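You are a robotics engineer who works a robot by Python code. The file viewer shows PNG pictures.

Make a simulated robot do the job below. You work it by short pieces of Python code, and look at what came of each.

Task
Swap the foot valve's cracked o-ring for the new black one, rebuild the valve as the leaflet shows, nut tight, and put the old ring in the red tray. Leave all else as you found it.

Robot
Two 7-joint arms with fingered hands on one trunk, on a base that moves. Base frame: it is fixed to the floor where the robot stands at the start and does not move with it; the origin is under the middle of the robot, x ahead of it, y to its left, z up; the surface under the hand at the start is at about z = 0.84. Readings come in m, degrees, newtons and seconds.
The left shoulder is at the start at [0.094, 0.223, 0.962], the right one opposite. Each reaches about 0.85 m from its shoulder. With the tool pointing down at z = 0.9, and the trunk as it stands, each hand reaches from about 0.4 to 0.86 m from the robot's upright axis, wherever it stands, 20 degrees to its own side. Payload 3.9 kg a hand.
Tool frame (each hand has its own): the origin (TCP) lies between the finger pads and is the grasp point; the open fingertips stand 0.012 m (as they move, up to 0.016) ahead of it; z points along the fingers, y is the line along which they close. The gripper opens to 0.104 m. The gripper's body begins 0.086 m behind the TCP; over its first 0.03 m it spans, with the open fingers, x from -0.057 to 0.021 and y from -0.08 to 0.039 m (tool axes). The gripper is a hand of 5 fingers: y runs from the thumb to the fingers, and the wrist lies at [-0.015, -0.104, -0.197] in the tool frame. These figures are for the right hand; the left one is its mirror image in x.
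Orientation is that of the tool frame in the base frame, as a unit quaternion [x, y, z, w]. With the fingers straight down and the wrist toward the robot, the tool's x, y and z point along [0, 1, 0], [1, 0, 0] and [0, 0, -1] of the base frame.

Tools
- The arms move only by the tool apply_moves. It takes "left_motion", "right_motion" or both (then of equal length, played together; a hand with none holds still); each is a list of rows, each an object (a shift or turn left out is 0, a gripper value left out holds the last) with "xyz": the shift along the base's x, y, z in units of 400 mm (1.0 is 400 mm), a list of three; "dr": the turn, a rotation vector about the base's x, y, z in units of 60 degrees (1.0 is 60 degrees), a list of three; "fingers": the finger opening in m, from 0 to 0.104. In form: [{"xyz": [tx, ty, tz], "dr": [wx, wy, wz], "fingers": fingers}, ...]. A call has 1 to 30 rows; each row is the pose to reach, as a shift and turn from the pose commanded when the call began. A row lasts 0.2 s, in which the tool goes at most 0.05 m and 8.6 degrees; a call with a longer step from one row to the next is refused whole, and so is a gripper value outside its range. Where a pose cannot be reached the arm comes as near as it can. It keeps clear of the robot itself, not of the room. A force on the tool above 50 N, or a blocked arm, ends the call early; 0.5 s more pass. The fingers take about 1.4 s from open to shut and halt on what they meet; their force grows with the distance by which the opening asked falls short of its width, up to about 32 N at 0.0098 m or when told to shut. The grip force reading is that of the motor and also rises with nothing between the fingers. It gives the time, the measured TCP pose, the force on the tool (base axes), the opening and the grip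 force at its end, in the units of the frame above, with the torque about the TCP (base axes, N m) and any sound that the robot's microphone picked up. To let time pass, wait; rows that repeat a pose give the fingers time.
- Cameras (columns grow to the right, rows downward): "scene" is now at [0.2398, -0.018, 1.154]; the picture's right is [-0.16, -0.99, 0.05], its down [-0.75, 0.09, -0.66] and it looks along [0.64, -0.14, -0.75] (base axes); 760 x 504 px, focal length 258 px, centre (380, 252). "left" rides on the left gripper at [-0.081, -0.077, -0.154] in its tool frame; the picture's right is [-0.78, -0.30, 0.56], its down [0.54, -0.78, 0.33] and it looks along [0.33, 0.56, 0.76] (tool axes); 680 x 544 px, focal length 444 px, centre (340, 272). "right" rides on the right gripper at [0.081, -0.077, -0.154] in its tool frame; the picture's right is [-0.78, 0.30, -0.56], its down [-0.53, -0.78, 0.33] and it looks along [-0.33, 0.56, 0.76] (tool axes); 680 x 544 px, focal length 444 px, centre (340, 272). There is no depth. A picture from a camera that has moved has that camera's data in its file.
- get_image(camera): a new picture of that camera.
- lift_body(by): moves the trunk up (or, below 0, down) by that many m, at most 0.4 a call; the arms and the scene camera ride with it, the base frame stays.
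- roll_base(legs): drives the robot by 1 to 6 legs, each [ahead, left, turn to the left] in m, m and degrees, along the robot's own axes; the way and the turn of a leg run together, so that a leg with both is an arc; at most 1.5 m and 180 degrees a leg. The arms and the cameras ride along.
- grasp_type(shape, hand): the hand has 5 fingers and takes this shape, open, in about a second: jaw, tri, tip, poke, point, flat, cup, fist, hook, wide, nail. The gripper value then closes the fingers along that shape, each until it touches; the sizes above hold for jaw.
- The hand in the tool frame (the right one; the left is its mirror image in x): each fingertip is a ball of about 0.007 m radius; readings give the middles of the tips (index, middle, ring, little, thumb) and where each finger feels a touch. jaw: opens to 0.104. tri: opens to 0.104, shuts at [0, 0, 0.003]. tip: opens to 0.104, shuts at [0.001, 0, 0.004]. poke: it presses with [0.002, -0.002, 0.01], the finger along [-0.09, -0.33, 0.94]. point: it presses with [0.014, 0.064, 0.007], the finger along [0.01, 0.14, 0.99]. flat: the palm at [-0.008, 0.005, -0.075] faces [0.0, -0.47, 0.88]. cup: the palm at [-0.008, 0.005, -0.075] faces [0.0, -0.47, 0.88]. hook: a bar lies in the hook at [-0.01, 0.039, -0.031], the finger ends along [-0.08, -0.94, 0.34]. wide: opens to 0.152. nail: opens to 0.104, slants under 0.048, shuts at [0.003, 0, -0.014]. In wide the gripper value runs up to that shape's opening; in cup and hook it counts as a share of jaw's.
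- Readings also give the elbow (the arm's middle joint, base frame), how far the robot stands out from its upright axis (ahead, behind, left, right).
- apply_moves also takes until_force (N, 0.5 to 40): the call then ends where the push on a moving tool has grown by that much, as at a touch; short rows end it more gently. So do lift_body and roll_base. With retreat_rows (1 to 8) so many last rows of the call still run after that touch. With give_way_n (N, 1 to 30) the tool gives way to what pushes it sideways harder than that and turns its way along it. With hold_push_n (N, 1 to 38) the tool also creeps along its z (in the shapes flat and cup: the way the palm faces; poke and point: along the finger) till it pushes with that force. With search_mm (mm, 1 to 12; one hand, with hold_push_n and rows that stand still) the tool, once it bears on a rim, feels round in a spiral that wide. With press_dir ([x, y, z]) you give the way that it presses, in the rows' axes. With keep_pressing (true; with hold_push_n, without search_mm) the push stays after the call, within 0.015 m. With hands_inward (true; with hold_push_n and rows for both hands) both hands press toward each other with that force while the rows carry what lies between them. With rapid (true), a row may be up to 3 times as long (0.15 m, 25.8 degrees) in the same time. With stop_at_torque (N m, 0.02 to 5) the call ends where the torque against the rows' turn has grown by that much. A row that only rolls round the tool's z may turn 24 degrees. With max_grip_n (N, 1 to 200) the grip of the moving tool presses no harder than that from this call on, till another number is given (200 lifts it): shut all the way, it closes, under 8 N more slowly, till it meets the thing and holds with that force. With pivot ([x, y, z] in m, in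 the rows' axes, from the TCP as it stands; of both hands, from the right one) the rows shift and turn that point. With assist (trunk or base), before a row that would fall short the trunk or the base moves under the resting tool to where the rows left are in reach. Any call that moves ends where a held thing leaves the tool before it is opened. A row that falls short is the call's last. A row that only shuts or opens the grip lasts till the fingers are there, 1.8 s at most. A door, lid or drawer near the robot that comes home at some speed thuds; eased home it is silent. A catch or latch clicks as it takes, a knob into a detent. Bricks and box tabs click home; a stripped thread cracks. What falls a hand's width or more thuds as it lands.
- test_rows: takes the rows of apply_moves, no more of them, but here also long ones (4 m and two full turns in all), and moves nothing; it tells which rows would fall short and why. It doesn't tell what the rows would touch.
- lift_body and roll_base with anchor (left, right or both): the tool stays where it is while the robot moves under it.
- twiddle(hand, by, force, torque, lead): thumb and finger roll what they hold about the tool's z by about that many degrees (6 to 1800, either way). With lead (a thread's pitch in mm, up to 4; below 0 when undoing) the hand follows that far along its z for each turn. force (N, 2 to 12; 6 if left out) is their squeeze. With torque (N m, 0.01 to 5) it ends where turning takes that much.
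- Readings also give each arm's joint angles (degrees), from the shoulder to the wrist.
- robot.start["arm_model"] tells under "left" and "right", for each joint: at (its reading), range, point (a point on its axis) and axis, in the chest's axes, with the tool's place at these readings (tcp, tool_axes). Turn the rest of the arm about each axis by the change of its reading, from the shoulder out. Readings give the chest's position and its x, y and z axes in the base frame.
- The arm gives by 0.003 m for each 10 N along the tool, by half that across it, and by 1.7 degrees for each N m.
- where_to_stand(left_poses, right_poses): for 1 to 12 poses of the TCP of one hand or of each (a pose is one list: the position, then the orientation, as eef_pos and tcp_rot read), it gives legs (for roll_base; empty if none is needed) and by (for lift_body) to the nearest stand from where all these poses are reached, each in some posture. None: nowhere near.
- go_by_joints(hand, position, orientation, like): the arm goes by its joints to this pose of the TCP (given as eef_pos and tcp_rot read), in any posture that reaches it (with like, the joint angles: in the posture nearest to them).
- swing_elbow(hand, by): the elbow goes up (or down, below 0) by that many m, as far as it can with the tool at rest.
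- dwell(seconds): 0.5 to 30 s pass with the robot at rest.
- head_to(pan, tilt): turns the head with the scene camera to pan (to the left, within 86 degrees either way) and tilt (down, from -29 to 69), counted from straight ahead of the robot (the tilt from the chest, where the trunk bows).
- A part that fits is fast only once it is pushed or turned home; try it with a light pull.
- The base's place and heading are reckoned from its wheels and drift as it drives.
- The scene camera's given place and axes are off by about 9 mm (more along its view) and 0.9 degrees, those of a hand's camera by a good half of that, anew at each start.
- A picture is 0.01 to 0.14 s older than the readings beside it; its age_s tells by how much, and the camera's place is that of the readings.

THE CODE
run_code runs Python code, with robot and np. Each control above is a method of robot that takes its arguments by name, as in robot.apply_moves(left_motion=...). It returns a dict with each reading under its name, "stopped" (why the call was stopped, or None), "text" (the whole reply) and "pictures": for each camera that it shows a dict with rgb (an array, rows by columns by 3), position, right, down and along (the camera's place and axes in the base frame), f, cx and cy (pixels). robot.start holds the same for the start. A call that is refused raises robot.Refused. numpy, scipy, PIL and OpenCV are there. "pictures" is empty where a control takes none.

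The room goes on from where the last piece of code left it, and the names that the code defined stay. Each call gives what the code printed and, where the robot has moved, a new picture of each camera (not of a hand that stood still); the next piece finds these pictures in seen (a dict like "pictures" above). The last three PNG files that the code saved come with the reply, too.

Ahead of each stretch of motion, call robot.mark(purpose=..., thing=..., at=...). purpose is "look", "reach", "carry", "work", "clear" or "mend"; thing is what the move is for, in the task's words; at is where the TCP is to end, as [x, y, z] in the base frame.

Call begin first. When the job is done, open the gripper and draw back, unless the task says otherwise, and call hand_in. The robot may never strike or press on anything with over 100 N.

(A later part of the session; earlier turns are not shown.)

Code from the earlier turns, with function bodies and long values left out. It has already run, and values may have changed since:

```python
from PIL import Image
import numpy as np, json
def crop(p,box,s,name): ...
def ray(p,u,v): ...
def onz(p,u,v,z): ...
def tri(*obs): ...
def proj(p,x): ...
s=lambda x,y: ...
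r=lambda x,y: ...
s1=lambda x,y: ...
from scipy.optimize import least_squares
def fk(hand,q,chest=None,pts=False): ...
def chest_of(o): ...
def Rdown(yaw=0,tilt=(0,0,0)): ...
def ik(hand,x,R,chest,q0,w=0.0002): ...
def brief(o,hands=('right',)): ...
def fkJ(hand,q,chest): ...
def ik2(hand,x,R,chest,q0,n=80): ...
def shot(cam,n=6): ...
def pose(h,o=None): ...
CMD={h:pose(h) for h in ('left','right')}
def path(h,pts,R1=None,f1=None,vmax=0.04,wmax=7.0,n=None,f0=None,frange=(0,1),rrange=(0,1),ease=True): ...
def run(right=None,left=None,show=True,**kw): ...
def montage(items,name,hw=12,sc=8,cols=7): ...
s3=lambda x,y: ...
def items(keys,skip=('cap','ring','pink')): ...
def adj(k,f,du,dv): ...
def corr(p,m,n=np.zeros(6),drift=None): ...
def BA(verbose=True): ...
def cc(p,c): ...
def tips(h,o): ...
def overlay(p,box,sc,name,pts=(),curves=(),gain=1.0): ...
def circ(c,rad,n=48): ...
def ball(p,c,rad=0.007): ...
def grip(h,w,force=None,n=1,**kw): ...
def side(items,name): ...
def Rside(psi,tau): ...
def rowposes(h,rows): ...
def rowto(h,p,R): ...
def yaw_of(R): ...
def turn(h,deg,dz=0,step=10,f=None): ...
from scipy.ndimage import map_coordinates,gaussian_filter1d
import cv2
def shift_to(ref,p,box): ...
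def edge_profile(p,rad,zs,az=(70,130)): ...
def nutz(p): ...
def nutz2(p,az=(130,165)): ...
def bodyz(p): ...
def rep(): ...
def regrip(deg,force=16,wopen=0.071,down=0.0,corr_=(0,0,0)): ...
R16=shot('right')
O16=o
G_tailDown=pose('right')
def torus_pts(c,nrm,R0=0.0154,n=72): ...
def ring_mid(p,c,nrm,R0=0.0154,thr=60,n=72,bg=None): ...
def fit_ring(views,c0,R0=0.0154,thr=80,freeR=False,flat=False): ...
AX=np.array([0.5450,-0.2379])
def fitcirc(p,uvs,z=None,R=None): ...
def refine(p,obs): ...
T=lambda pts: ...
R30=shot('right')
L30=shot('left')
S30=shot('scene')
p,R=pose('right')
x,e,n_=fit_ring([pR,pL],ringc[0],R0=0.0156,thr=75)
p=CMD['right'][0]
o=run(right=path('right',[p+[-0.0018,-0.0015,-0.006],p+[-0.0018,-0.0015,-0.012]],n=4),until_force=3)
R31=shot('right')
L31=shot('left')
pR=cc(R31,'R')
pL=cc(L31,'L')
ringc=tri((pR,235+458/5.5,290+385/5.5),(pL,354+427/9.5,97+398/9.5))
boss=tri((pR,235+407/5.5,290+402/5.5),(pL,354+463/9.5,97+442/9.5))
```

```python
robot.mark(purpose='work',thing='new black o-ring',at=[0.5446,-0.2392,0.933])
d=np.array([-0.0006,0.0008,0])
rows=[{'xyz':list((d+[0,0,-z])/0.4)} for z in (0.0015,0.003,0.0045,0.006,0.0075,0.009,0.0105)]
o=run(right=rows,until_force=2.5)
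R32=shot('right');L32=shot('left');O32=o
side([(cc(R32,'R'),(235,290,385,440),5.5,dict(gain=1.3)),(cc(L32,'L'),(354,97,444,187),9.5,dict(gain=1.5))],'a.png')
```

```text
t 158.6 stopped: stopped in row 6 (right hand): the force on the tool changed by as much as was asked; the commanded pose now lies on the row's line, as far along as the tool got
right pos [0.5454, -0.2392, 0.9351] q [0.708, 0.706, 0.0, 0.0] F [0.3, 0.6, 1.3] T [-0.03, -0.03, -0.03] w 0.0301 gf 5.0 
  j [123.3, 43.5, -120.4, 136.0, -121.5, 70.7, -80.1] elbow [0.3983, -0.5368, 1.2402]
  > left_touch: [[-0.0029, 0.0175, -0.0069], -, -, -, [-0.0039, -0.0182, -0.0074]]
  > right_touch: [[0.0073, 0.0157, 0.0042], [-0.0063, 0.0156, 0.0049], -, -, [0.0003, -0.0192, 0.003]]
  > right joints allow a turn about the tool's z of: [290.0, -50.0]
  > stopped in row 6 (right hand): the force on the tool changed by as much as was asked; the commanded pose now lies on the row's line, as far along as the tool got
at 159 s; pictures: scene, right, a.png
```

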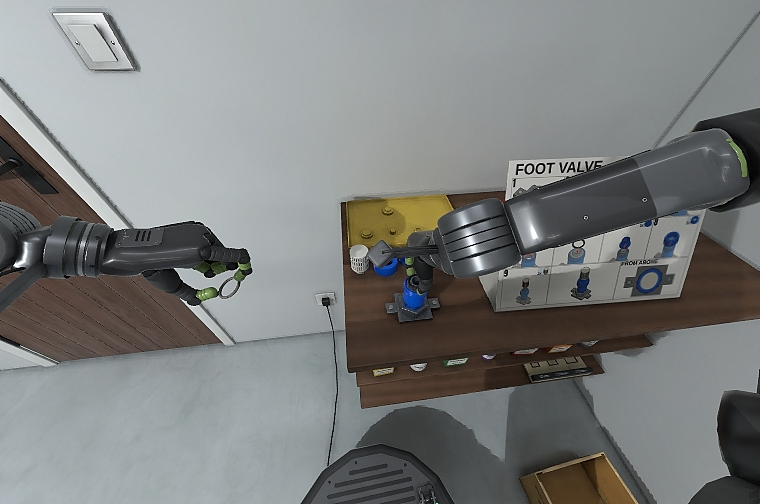

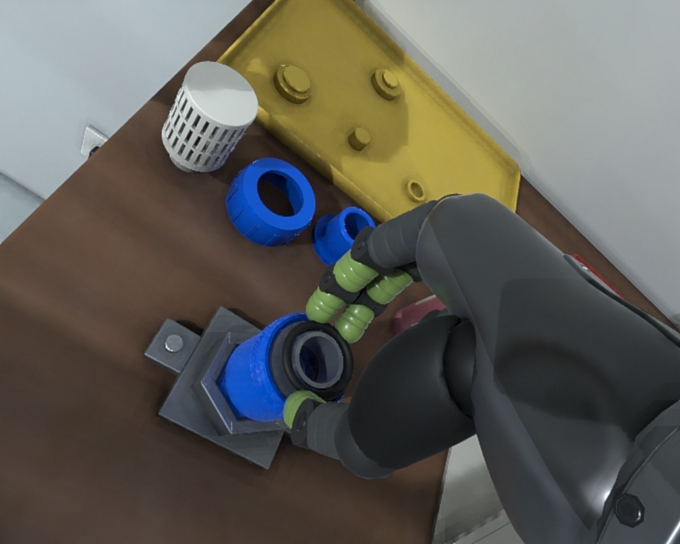

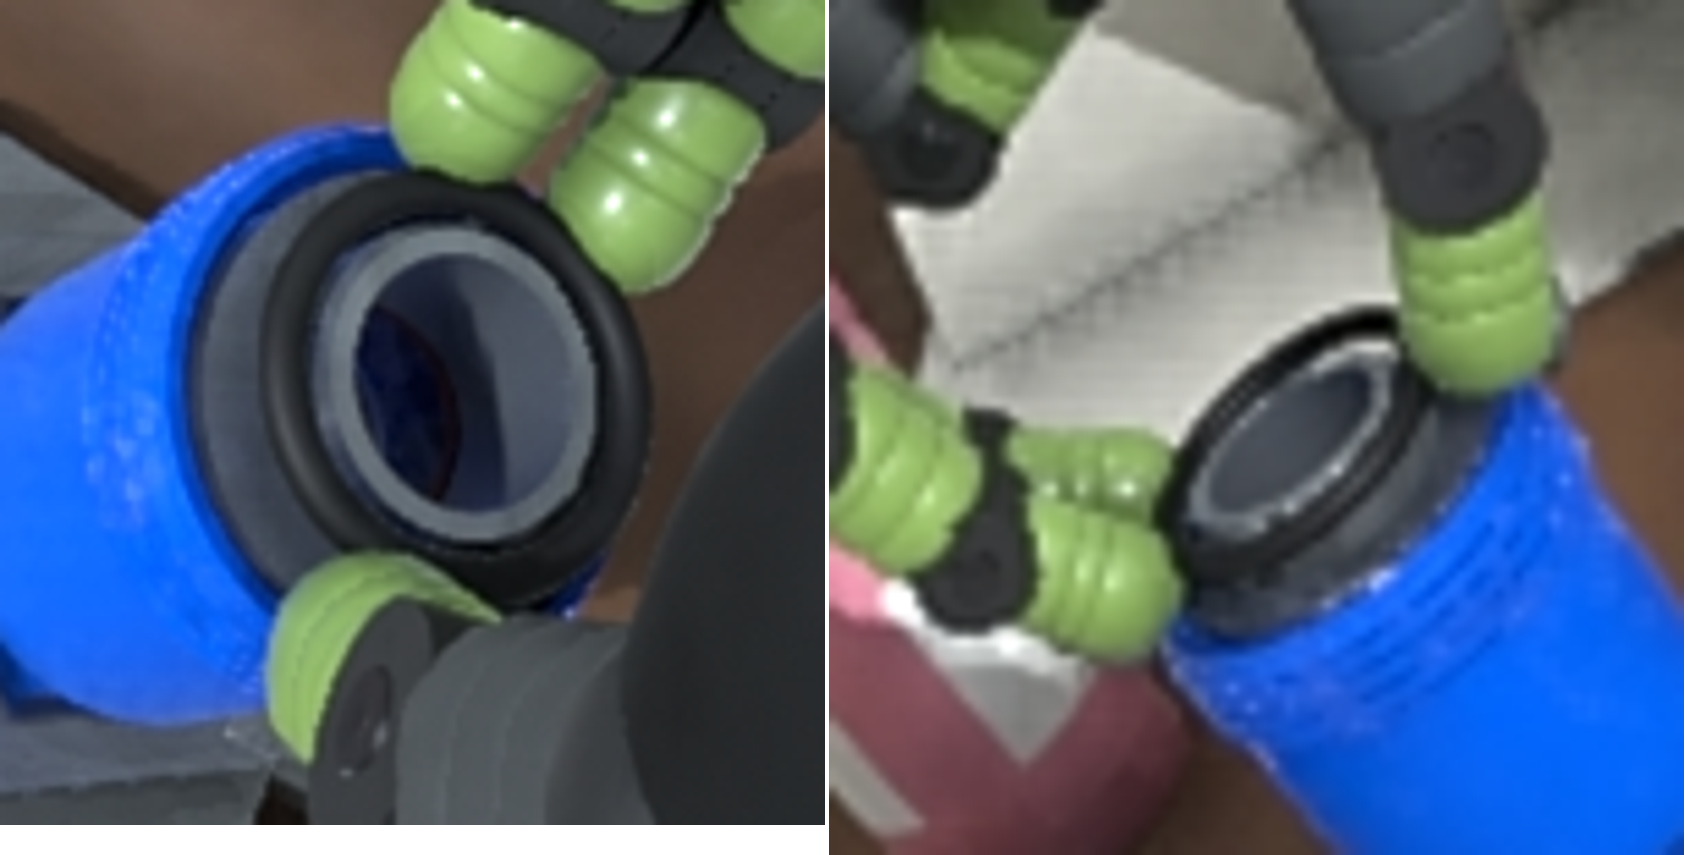

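```python
robot.mark(purpose='clear',thing='new black o-ring',at=[0.5454,-0.2392,0.958])
rows=[{'fingers':0.034},{'fingers':0.039,'xyz':[0,0,0.0005/0.4]},{'fingers':0.046,'xyz':[0,0,0.002/0.4]},{'fingers':0.048,'xyz':[0,0,0.010/0.4]},{'fingers':0.048,'xyz':[0,0,0.023/0.4]}]
o=run(right=rows)
R33=shot('right');L33=shot('left');O33=o
side([(cc(R33,'R'),(205,295,355,445),5.5,dict(gain=1.3)),(cc(L33,'L'),(354,97,444,187),9.5,dict(gain=1.5))],'a.png')
pR=cc(R33,'R');pL=cc(L33,'L')
```

```text
t 160.7 stopped: None
right pos [0.5464, -0.2385, 0.9585] q [0.708, 0.706, 0.001, -0.001] F [0.0, 0.3, 0.1] T [0.0, 0.01, -0.04] w 0.0466 gf 0.0 
  j [126.2, 44.2, -118.3, 135.6, -116.6, 71.3, -82.8] elbow [0.3901, -0.5374, 1.2512]
  > left_touch: [[-0.0031, 0.0174, -0.0071], -, -, -, [-0.003, -0.0178, -0.0077]]
  > right joints allow a turn about the tool's z of: [290.0, -50.0]
at 161 s; pictures: scene, right, a.png
```

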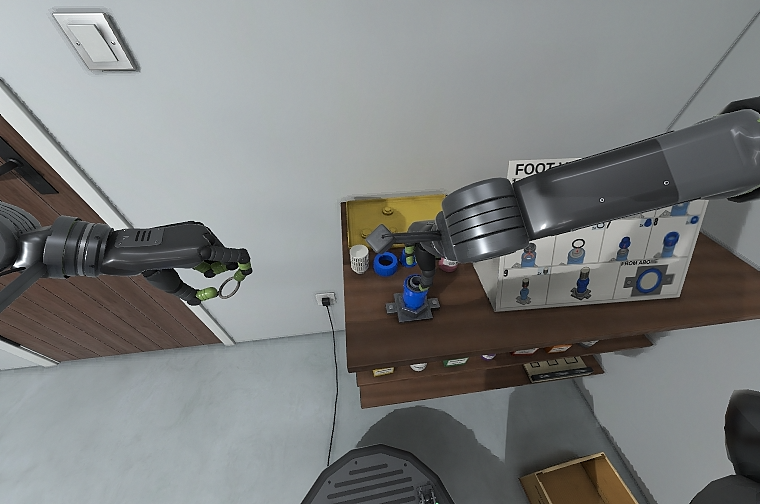

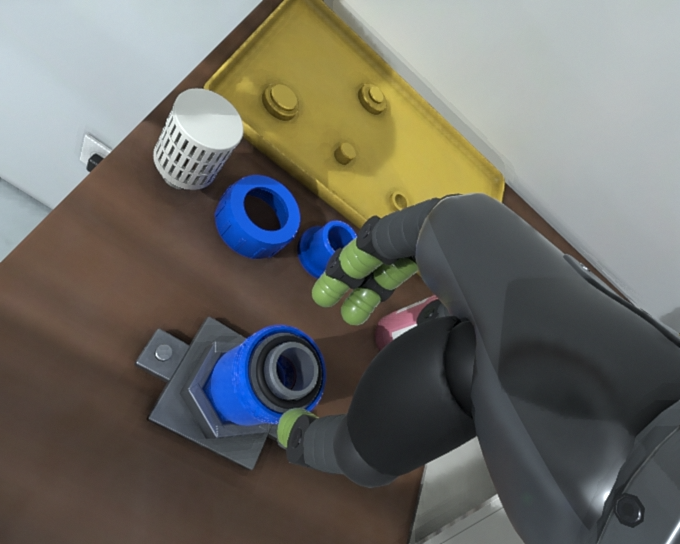

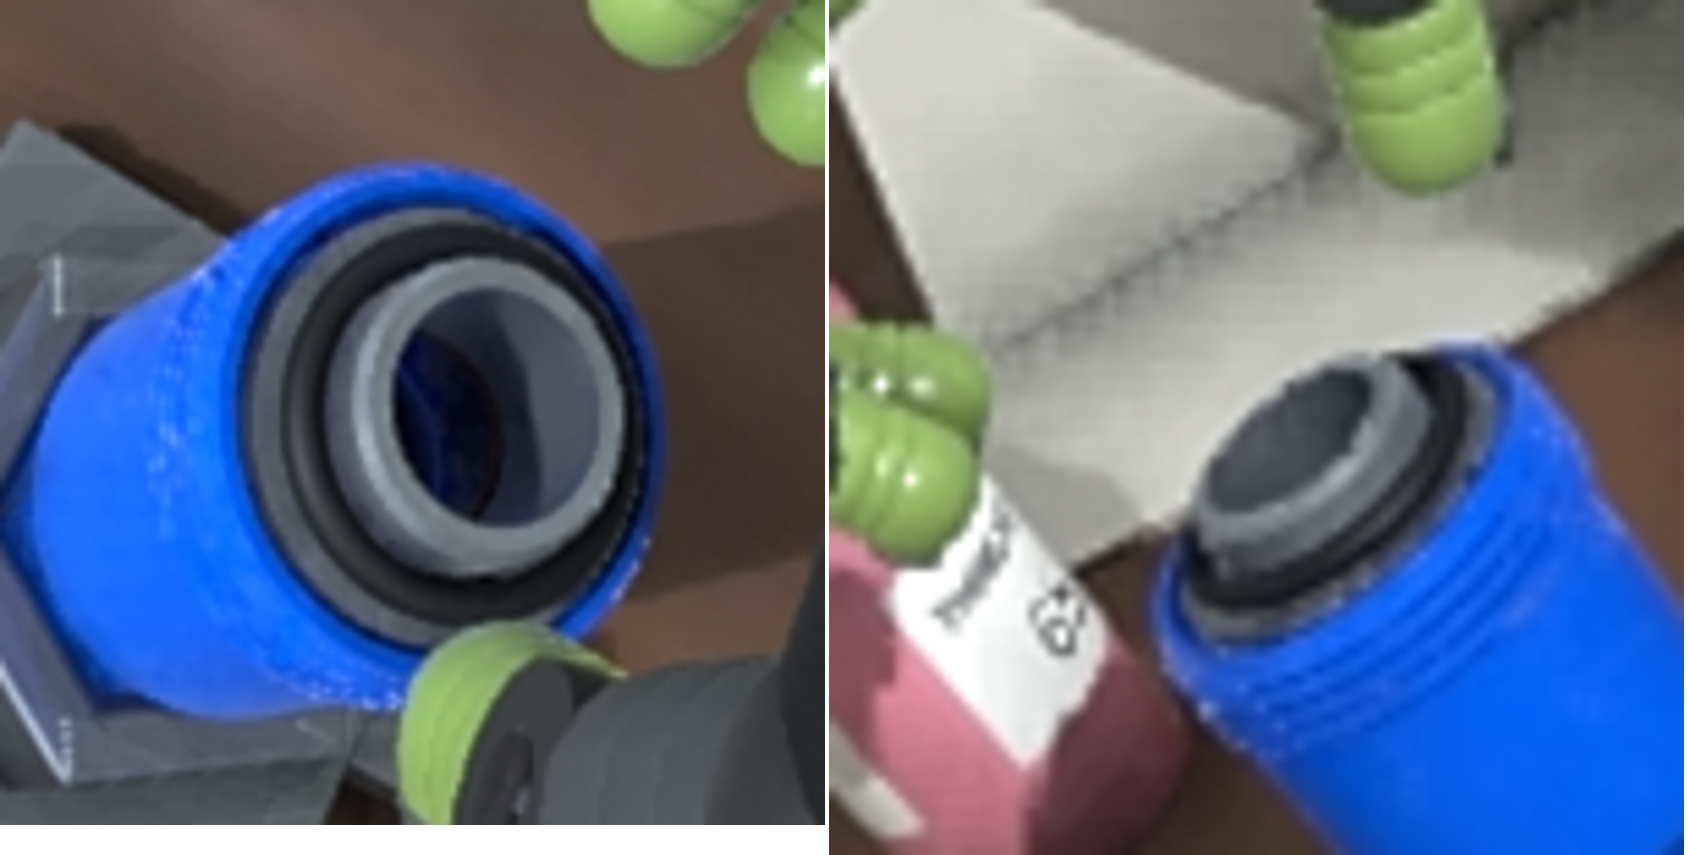

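```python
CMD['right']=pose('right');g=G_tailDown[0]
print('tail top seen at',onz(pR,341,236,0.8705))
robot.mark(purpose='reach',thing='tail piece',at=list(g))
rows=path('right',[[0.575,-0.243,0.968],[0.64,-0.253,0.95],[g[0]-0.003,g[1],0.908],[g[0],g[1],0.885]],Rdown(0),f1=0.048,n=10)
print([np.round(q,3).tolist() for q,R in rowposes('right',rows)])
o=run(right=rows)
R34=shot('right');O34=o
overlay(cc(R34,'R'),(220,280,380,440),5,'a.png',curves=[circ([g[0]-0.002,g[1],0.8705],0.0163),circ([g[0]-0.002,g[1],0.8705],0.0125)],gain=1.3)
```

```text
tail top seen at [ 0.6824 -0.2631  0.8705]
[[0.557, -0.24, 0.964], [0.572, -0.243, 0.968], [0.59, -0.245, 0.967], [0.611, -0.248, 0.962], [0.632, -0.252, 0.954], [0.65, -0.255, 0.944], [0.667, -0.258, 0.928], [0.676, -0.26, 0.911], [0.679, -0.26, 0.897], [0.68, -0.26, 0.885]]
t 163.2 stopped: None
right pos [0.6782, -0.2616, 0.8849] q [0.707, 0.707, -0.001, 0.001] F [-0.3, -0.3, 0.0] T [0.05, -0.02, 0.01] w 0.0469 gf 0.0 
  j [112.6, 38.9, -122.6, 107.7, -123.0, 55.3, -96.1] elbow [0.4301, -0.5146, 1.2005]
  > left_touch: [[-0.003, 0.0174, -0.0073], -, -, -, [-0.0026, -0.0173, -0.0065]]
  > right joints allow a turn about the tool's z of: [310.0, -30.0]
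at 163 s; pictures: scene, right, a.png
```

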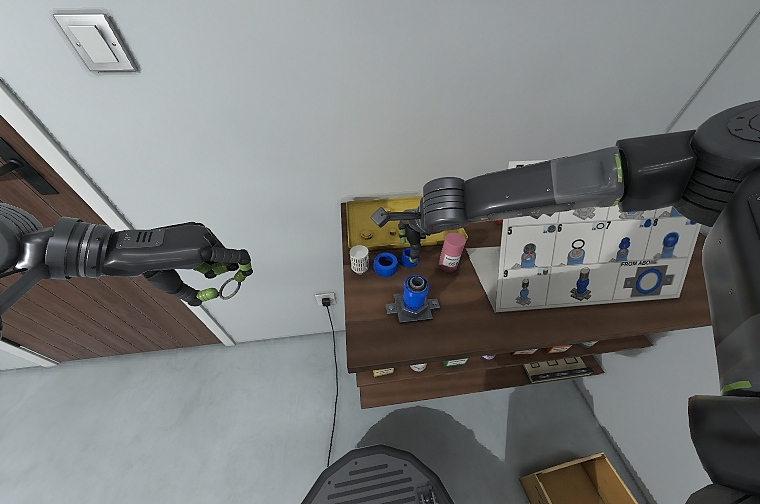

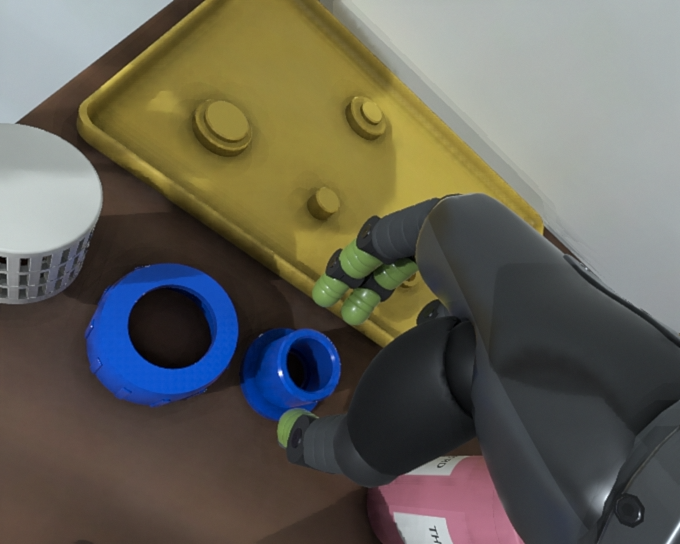

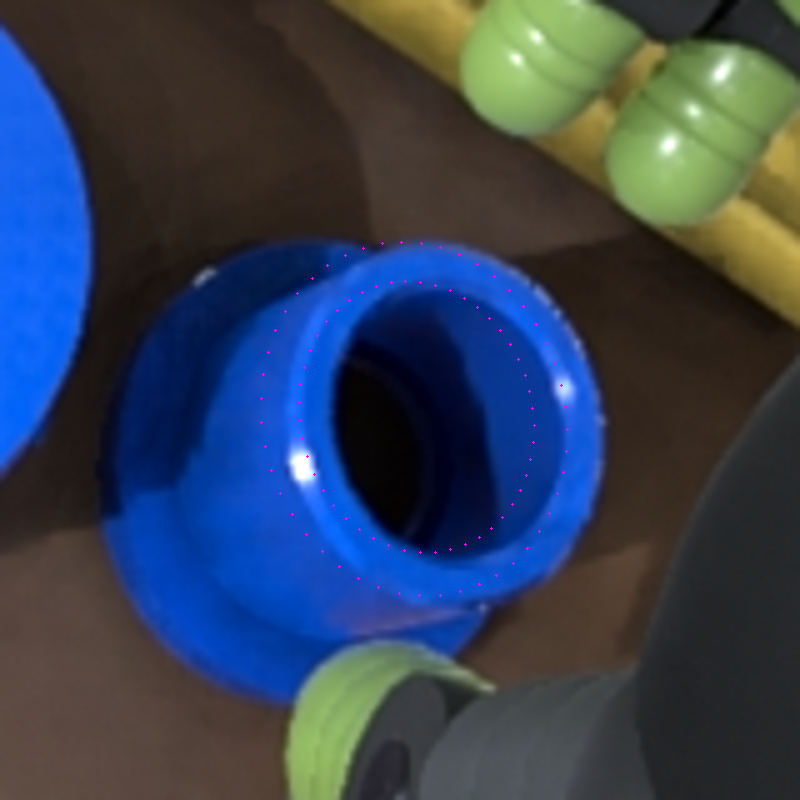

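```python
pR=cc(R34,'R');c=onz(pR,220+449/5,280+423/5,0.8707);print(c,pose('right')[0])
CMD['right']=pose('right')
g=np.array([c[0]+0.001,c[1],0.8638])
o=run(right=path('right',[g+[0,0,0.008],g],Rdown(0),n=4))
o=run(right=[{'fingers':0.0}]*2,max_grip_n=12)
robot.mark(purpose='carry',thing='tail piece',at=[*AX,0.953])
p=CMD['right'][0]
rows=path('right',[p+[-0.001,0,0.04],[0.65,-0.255,0.955],[0.59,-0.245,0.984],[0.550,-0.2385,0.98],[0.5455,-0.2380,0.968]],Rdown(0),n=14)
print([np.round(q,3).tolist() for q,R in rowposes('right',rows)])
o=run(right=rows)
R35=shot('right');L35=shot('left');O35=o
side([(cc(R35,'R'),(215,295,385,445),5,dict(gain=1.3)),(cc(L35,'L'),(344,77,444,177),9,dict(gain=1.5))],'a.png')
```

```text
[ 0.6788 -0.2628  0.8707] [ 0.6782 -0.2616  0.8849]
t 164.5 stopped: None
right pos [0.681, -0.2624, 0.8647] q [0.707, 0.707, -0.001, 0.002] F [0.0, -0.1, -0.4] T [0.0, 0.0, -0.02] w 0.0469 gf 0.1 
  j [109.8, 38.4, -123.0, 106.4, -125.9, 54.2, -94.6] elbow [0.4367, -0.5125, 1.189]
  > left_touch: [[-0.0027, 0.0184, -0.0073], -, -, -, [-0.0038, -0.0179, -0.0065]]
  > right joints allow a turn about the tool's z of: [310.0, -30.0]
t 166.1 stopped: None
right pos [0.6808, -0.2628, 0.8644] q [0.707, 0.707, -0.001, 0.002] F [-0.3, -0.1, -1.2] T [0.01, -0.05, -0.02] w 0.0263 gf 11.0 
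  j [109.8, 38.5, -123.0, 106.5, -126.0, 54.1, -94.6] elbow [0.4367, -0.5125, 1.189]
  > left_touch: [[-0.0031, 0.0178, -0.0071], -, -, -, [-0.003, -0.0179, -0.0069]]
  > right_touch: [[0.0073, 0.0141, 0.0036], [-0.0074, 0.0153, 0.004], -, -, [0.0001, -0.0173, 0.0032]]
  > right joints allow a turn about the tool's z of: [310.0, -30.0]
[[0.68, -0.263, 0.874], [0.679, -0.263, 0.886], [0.679, -0.263, 0.901], [0.676, -0.262, 0.916], [0.668, -0.26, 0.934], [0.656, -0.256, 0.949], [0.642, -0.253, 0.961], [0.626, -0.251, 0.973], [0.607, -0.248, 0.981], [0.59, -0.245, 0.984], [0.572, -0.242, 0.983], [0.556, -0.239, 0.982], [0.548, -0.238, 0.978], [0.546, -0.238, 0.968]]
t 169.3 stopped: None
right pos [0.5458, -0.2372, 0.9684] q [0.708, 0.706, -0.001, 0.001] F [-0.4, 0.8, 0.1] T [-0.01, -0.01, -0.03] w 0.0257 gf 12.2 
  j [127.7, 43.9, -117.5, 135.2, -114.2, 71.6, -83.9] elbow [0.3874, -0.5339, 1.2557]
  > left_touch: [[-0.0033, 0.0177, -0.0073], -, -, -, [-0.0029, -0.0176, -0.0068]]
  > right_touch: [[0.0069, 0.0143, 0.004], [-0.0071, 0.0147, 0.0046], -, -, [0.0001, -0.0189, 0.0028]]
  > right joints allow a turn about the tool's z of: [290.0, -50.0]
at 169 s; pictures: scene, right, a.png
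```

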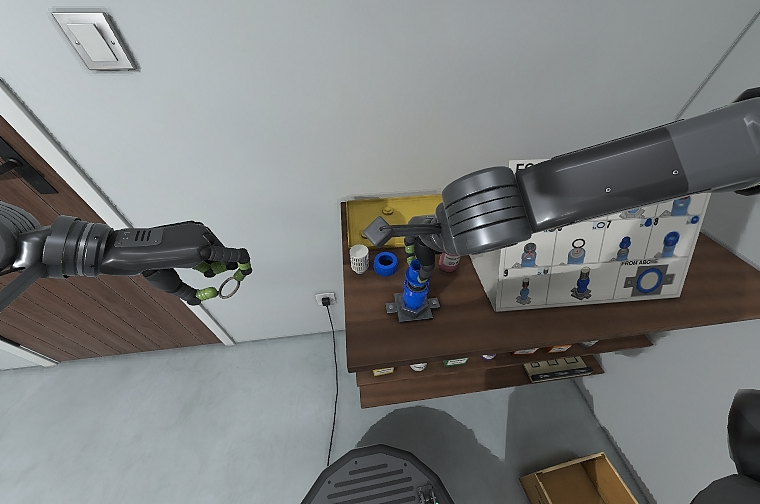

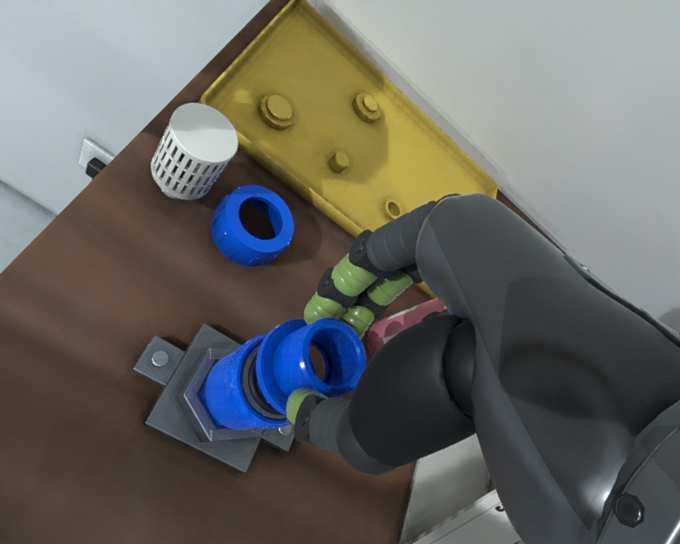

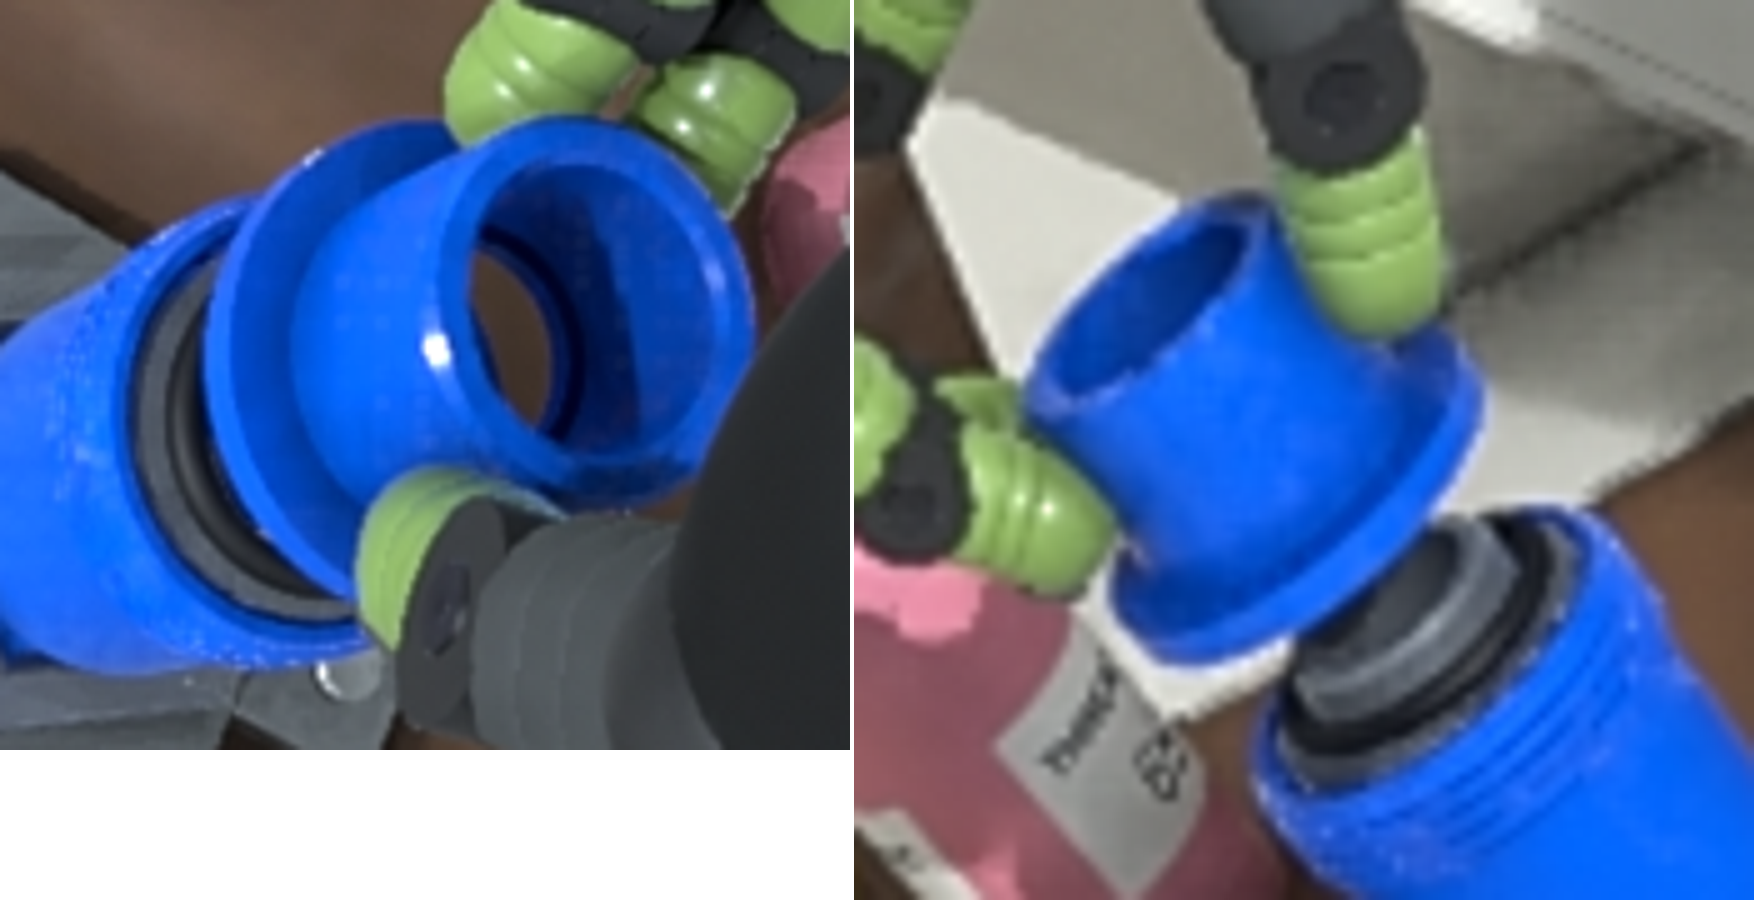

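```python
def fitxy(p,uvs,z,R=None):
    f=lambda y:[np.linalg.norm(onz(p,u,v,z)[:2]-y[:2])-(R or y[2]) for u,v in uvs]+[(y[2]-0.02)*1e-4]
    rr=least_squares(f,[*onz(p,*np.mean(uvs,0),z)[:2],0.02],x_scale=0.001);return rr.x,round(float(np.abs(rr.fun).max()),5)
def edgefit(p,c,R,z,arc,ch=lambda a:a.sum(2),sign=1,w=4,freeR=False):
    g=ch(np.array(p['rgb'],float));c=np.array(c[:2],float)
    for _ in range(3):
        pts=[]
        for a in np.radians(np.linspace(*arc,40)):
            e=np.array([np.cos(a),np.sin(a)]);u0=proj(p,[*(c+R*e),z]);t=proj(p,[*(c+R*e+1e-4*np.array([-e[1],e[0]])),z])-u0;t/=np.linalg.norm(t);n=np.array([-t[1],t[0]])
            if n@(proj(p,[*(c+1.05*R*e),z])-u0)<0:n=-n
            s_=np.linspace(-w,w,41);q=u0+np.outer(s_,n)-0.5;v=np.gradient(gaussian_filter1d(map_coordinates(g,[q[:,1],q[:,0]],order=1),2))*sign
            pts.append(u0+n*s_[np.argmax(v)])
        f=lambda y:[np.linalg.norm(onz(p,u,v,z)[:2]-y[:2])-(y[2] if freeR else R) for u,v in pts]
        rr=least_squares(f,[*c,R],x_scale=0.001,loss='soft_l1',f_scale=0.0002);c=rr.x[:2]
        if freeR:R=rr.x[2]
    return np.r_[c,R],round(float(np.median(np.abs(rr.fun))),5)
pR=cc(R35,'R');zT=pose('right')[0][2]
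T=lambda pts:[(215+x/5,295+y/5) for x,y in pts]
print('hole',onz(pR,215+592/5,295+311/5,zT+0.0063))
print('flange',fitxy(pR,T([(232,330),(260,215),(330,145),(420,120),(250,470),(320,565)]),zT-0.0187))
print('seat',fitxy(pR,T([(132,420),(150,330),(200,265),(150,515),(220,590),(300,620)]),0.924,0.0197))
print('seat e',edgefit(pR,AX,0.0197,0.924,(60,200),ch=lambda a:a[:,:,0],sign=-1))
print('flange e',edgefit(pR,[0.544,-0.237],0.0222,zT-0.0187,(20,60),ch=lambda a:a[:,:,2],sign=-1))
p16=cc(R16,'R');z16=pose('right',O16)[0][2]
cv=[circ([*AX,0.924],0.0197),circ([*AX,zT-0.0187],0.0222),circ([*AX,zT+0.0063],0.0125)]
cv16=[circ([*AX,0.924],0.0197),circ([*AX,z16-0.0187],0.0222),circ([*AX,z16+0.0063],0.0125)]
side([(pR,(215,295,385,445),5,dict(gain=1.3,curves=cv)),(p16,(215,295,385,445),5,dict(gain=1.3,curves=cv16))],'a.png')
```

```text
hole [ 0.5443 -0.2375  0.9747]
flange (array([ 0.5449, -0.2385,  0.0234]), 0.00042)
seat (array([ 0.5426, -0.2373,  0.02  ]), 0.00032)
seat e (array([ 0.5429, -0.238 ,  0.0197]), 0.00011)
flange e (array([ 0.546 , -0.2373,  0.0222]), 9e-05)
at 169 s; pictures: a.png
```

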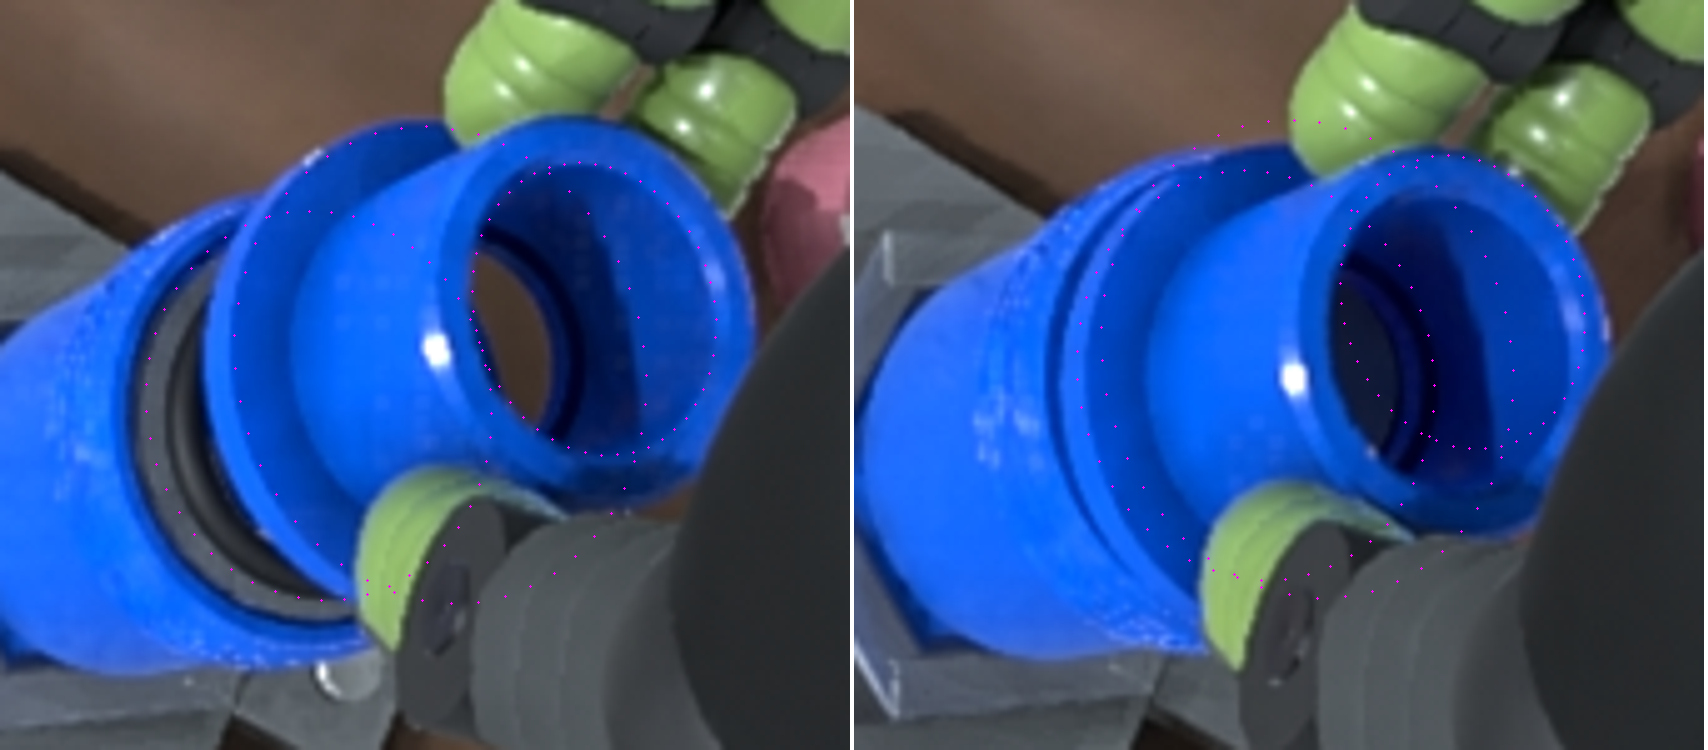

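```python
robot.mark(purpose='work',thing='tail piece',at=[0.5442,-0.237,0.953])
d=np.array([-0.0016,0.0001,0])
rows=[{'xyz':list((d+[0,0,-z])/0.4)} for z in (0.003,0.0065,0.009,0.011,0.013,0.015,0.017,0.019)]
o=run(right=rows,until_force=3)
R36=shot('right');L36=shot('left');O36=o
side([(cc(R36,'R'),(215,295,385,445),5,dict(gain=1.3)),(cc(L36,'L'),(344,87,444,187),9,dict(gain=1.5))],'a.png')
```

```text
t 171.7 stopped: stopped in row 8 (left hand): the held thing left the tool; the commanded pose is now the measured one
right pos [0.5443, -0.2362, 0.9515] q [0.707, 0.707, -0.001, 0.002] F [0.3, 0.5, 0.3] T [0.0, -0.08, 0.02] w 0.0238 gf 12.4 
  j [125.1, 43.5, -118.6, 135.7, -118.1, 71.4, -81.8] elbow [0.3931, -0.5357, 1.247]
  > right_touch: [[0.0062, 0.0138, 0.0044], [-0.0074, 0.0149, 0.0042], -, -, [0.0002, -0.0175, 0.0034]]
  > right joints allow a turn about the tool's z of: [290.0, -50.0]
  > heard: thud, thud
  > stopped in row 8 (left hand): the held thing left the tool; the commanded pose is now the measured one
at 172 s; pictures: scene, right, left, a.png
```

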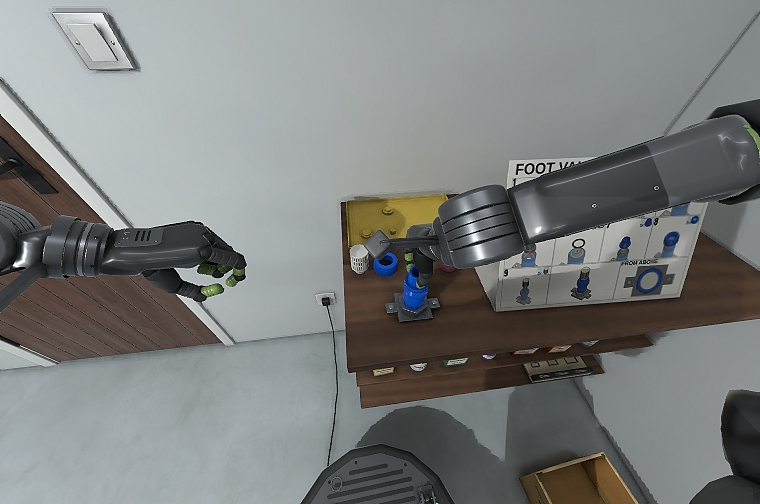

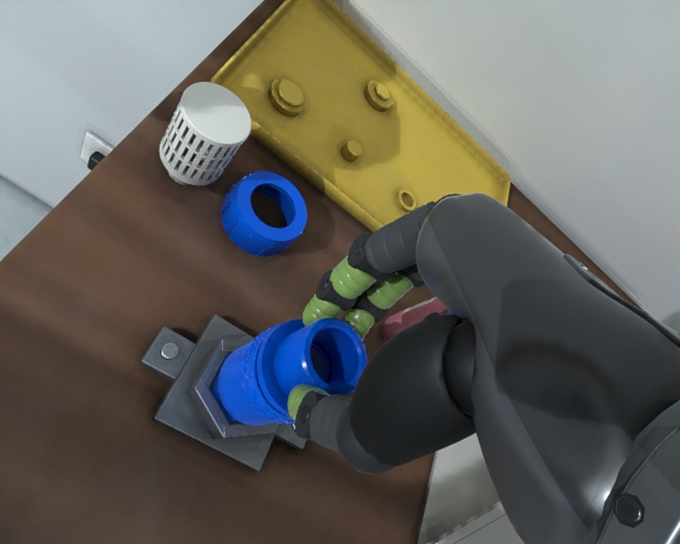

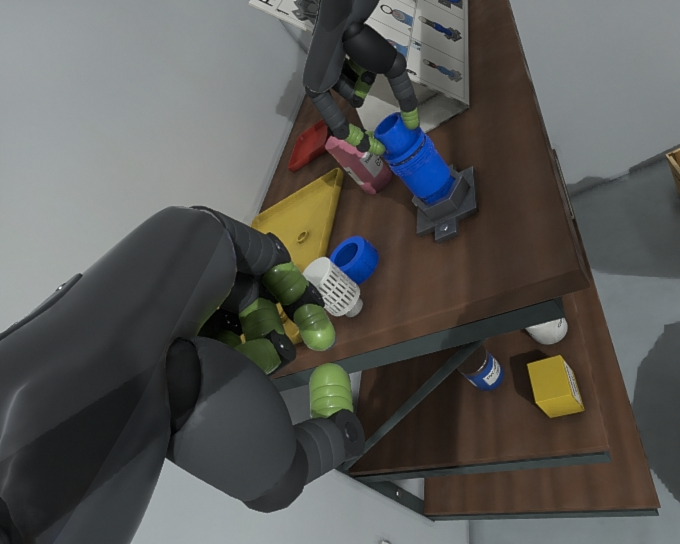

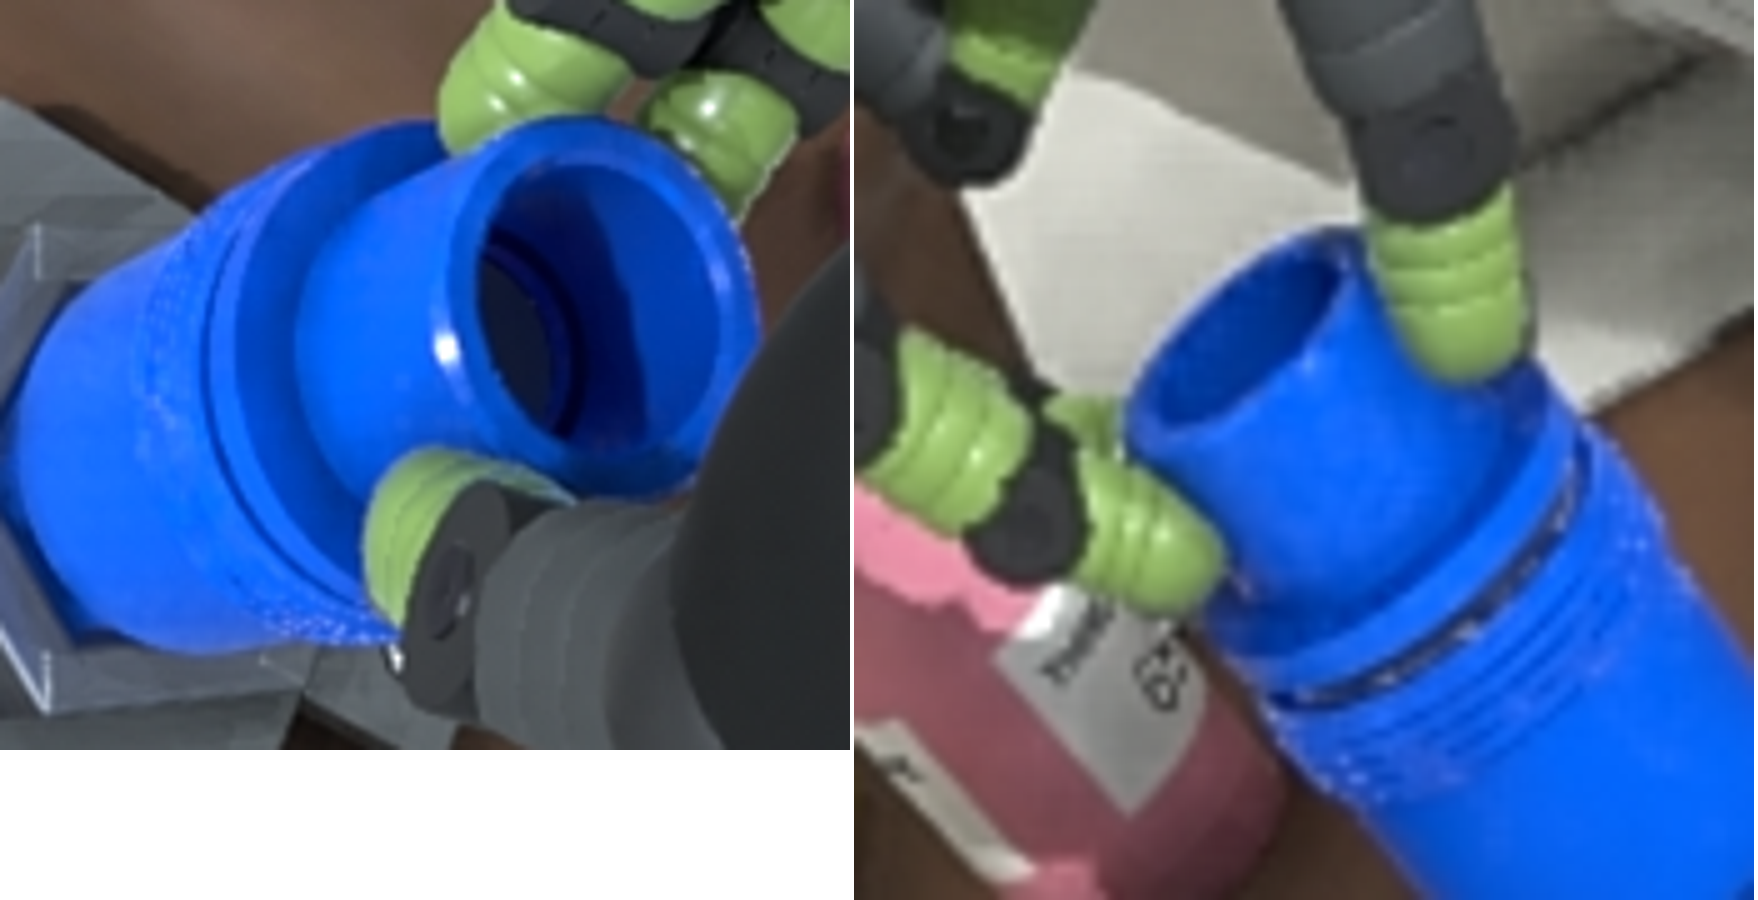

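```python
S36=shot('scene',10)
a=np.array(S30['rgb']);b=np.array(S36['rgb'])
W=np.eye(3,dtype=np.float32)
m=np.zeros(a.shape[:2],np.uint8);m[330:,:]=255
cv2.findTransformECC(np.float32(b.mean(2)),np.float32(a.mean(2)),W,cv2.MOTION_HOMOGRAPHY,(3,100,1e-6),m,1)
aw=cv2.warpPerspective(np.float32(a),W,(760,504),flags=cv2.INTER_LINEAR+cv2.WARP_INVERSE_MAP)
d=np.abs(aw-b).mean(2)
Image.fromarray(np.clip(d*10,0,255).astype(np.uint8)).resize((1520,1008)).save('a.png')
crop(S36,(100,300,500,504),4,'b.png')
print(proj(cc(S36,'S'),[0.52,0.06,0]),proj(cc(L36,'L'),[0.52,0.06,0]))
print(o['text'])
```

```text
[327.7511 427.2235] [726.5927 651.3134]
time: 171.7
left_eef_pos: [0.5204, 0.0598, 1.0072]
left_tcp_rot: [0.976, 0.131, 0.021, 0.175]
left_ft_force: [-0.2, -0.4, 0.3]
left_wrist_torque: [0.04, -0.02, 0.01]
left_grip_width: 0.0166
left_grip_force: 0.1
left_shape: nail
left_fingertips: [[-0.0022, 0.0138, -0.0144], [0.0092, -0.0032, -0.0462], [0.0257, -0.0074, -0.0546], [0.0375, -0.0081, -0.0622], [-0.0029, -0.0169, -0.0152]]
left_joint angles: [52.4, 66.4, -34.1, 123.5, 111.4, -60.4, -28.4]
left_elbow: [0.287, 0.4193, 1.0454]
right_eef_pos: [0.5443, -0.2362, 0.9515]
right_tcp_rot: [0.707, 0.707, -0.001, 0.002]
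right_ft_force: [0.3, 0.5, 0.3]
right_wrist_torque: [0.0, -0.08, 0.02]
right_grip_width: 0.0238
right_grip_force: 12.4
right_shape: tri
right_fingertips: [[0.0091, 0.0175, 0.0033], [-0.0089, 0.0184, 0.004], [-0.0246, -0.0037, -0.066], [-0.037, -0.0049, -0.0703], [0.0003, -0.0208, 0.0033]]
right_touch: [[0.0062, 0.0138, 0.0044], [-0.0074, 0.0149, 0.0042], -, -, [0.0002, -0.0175, 0.0034]]
right_joint angles: [125.1, 43.5, -118.6, 135.7, -118.1, 71.4, -81.8]
right_elbow: [0.3931, -0.5357, 1.247]
right joints allow a turn about the tool's z of: [290.0, -50.0]
trunk travel left (down, up): [-0.246, 0.145]
robot x, y, heading: [0.1393, -0.1015, 0.0]
stands out: [0.46, 0.396, 0.598, 0.51]
chest position: [0.135, -0.0979, 1.1301]
chest axes: [[0.997, 0.0021, -0.0776], [-0.0021, 1.0, -0.0007], [0.0776, 0.0008, 0.997]]
head pan, tilt: [-10.1, 41.9]
heard: thud, thud
stopped in row 8 (left hand): the held thing left the tool; the commanded pose is now the measured one
at 172 s; pictures: a.png, b.png
```

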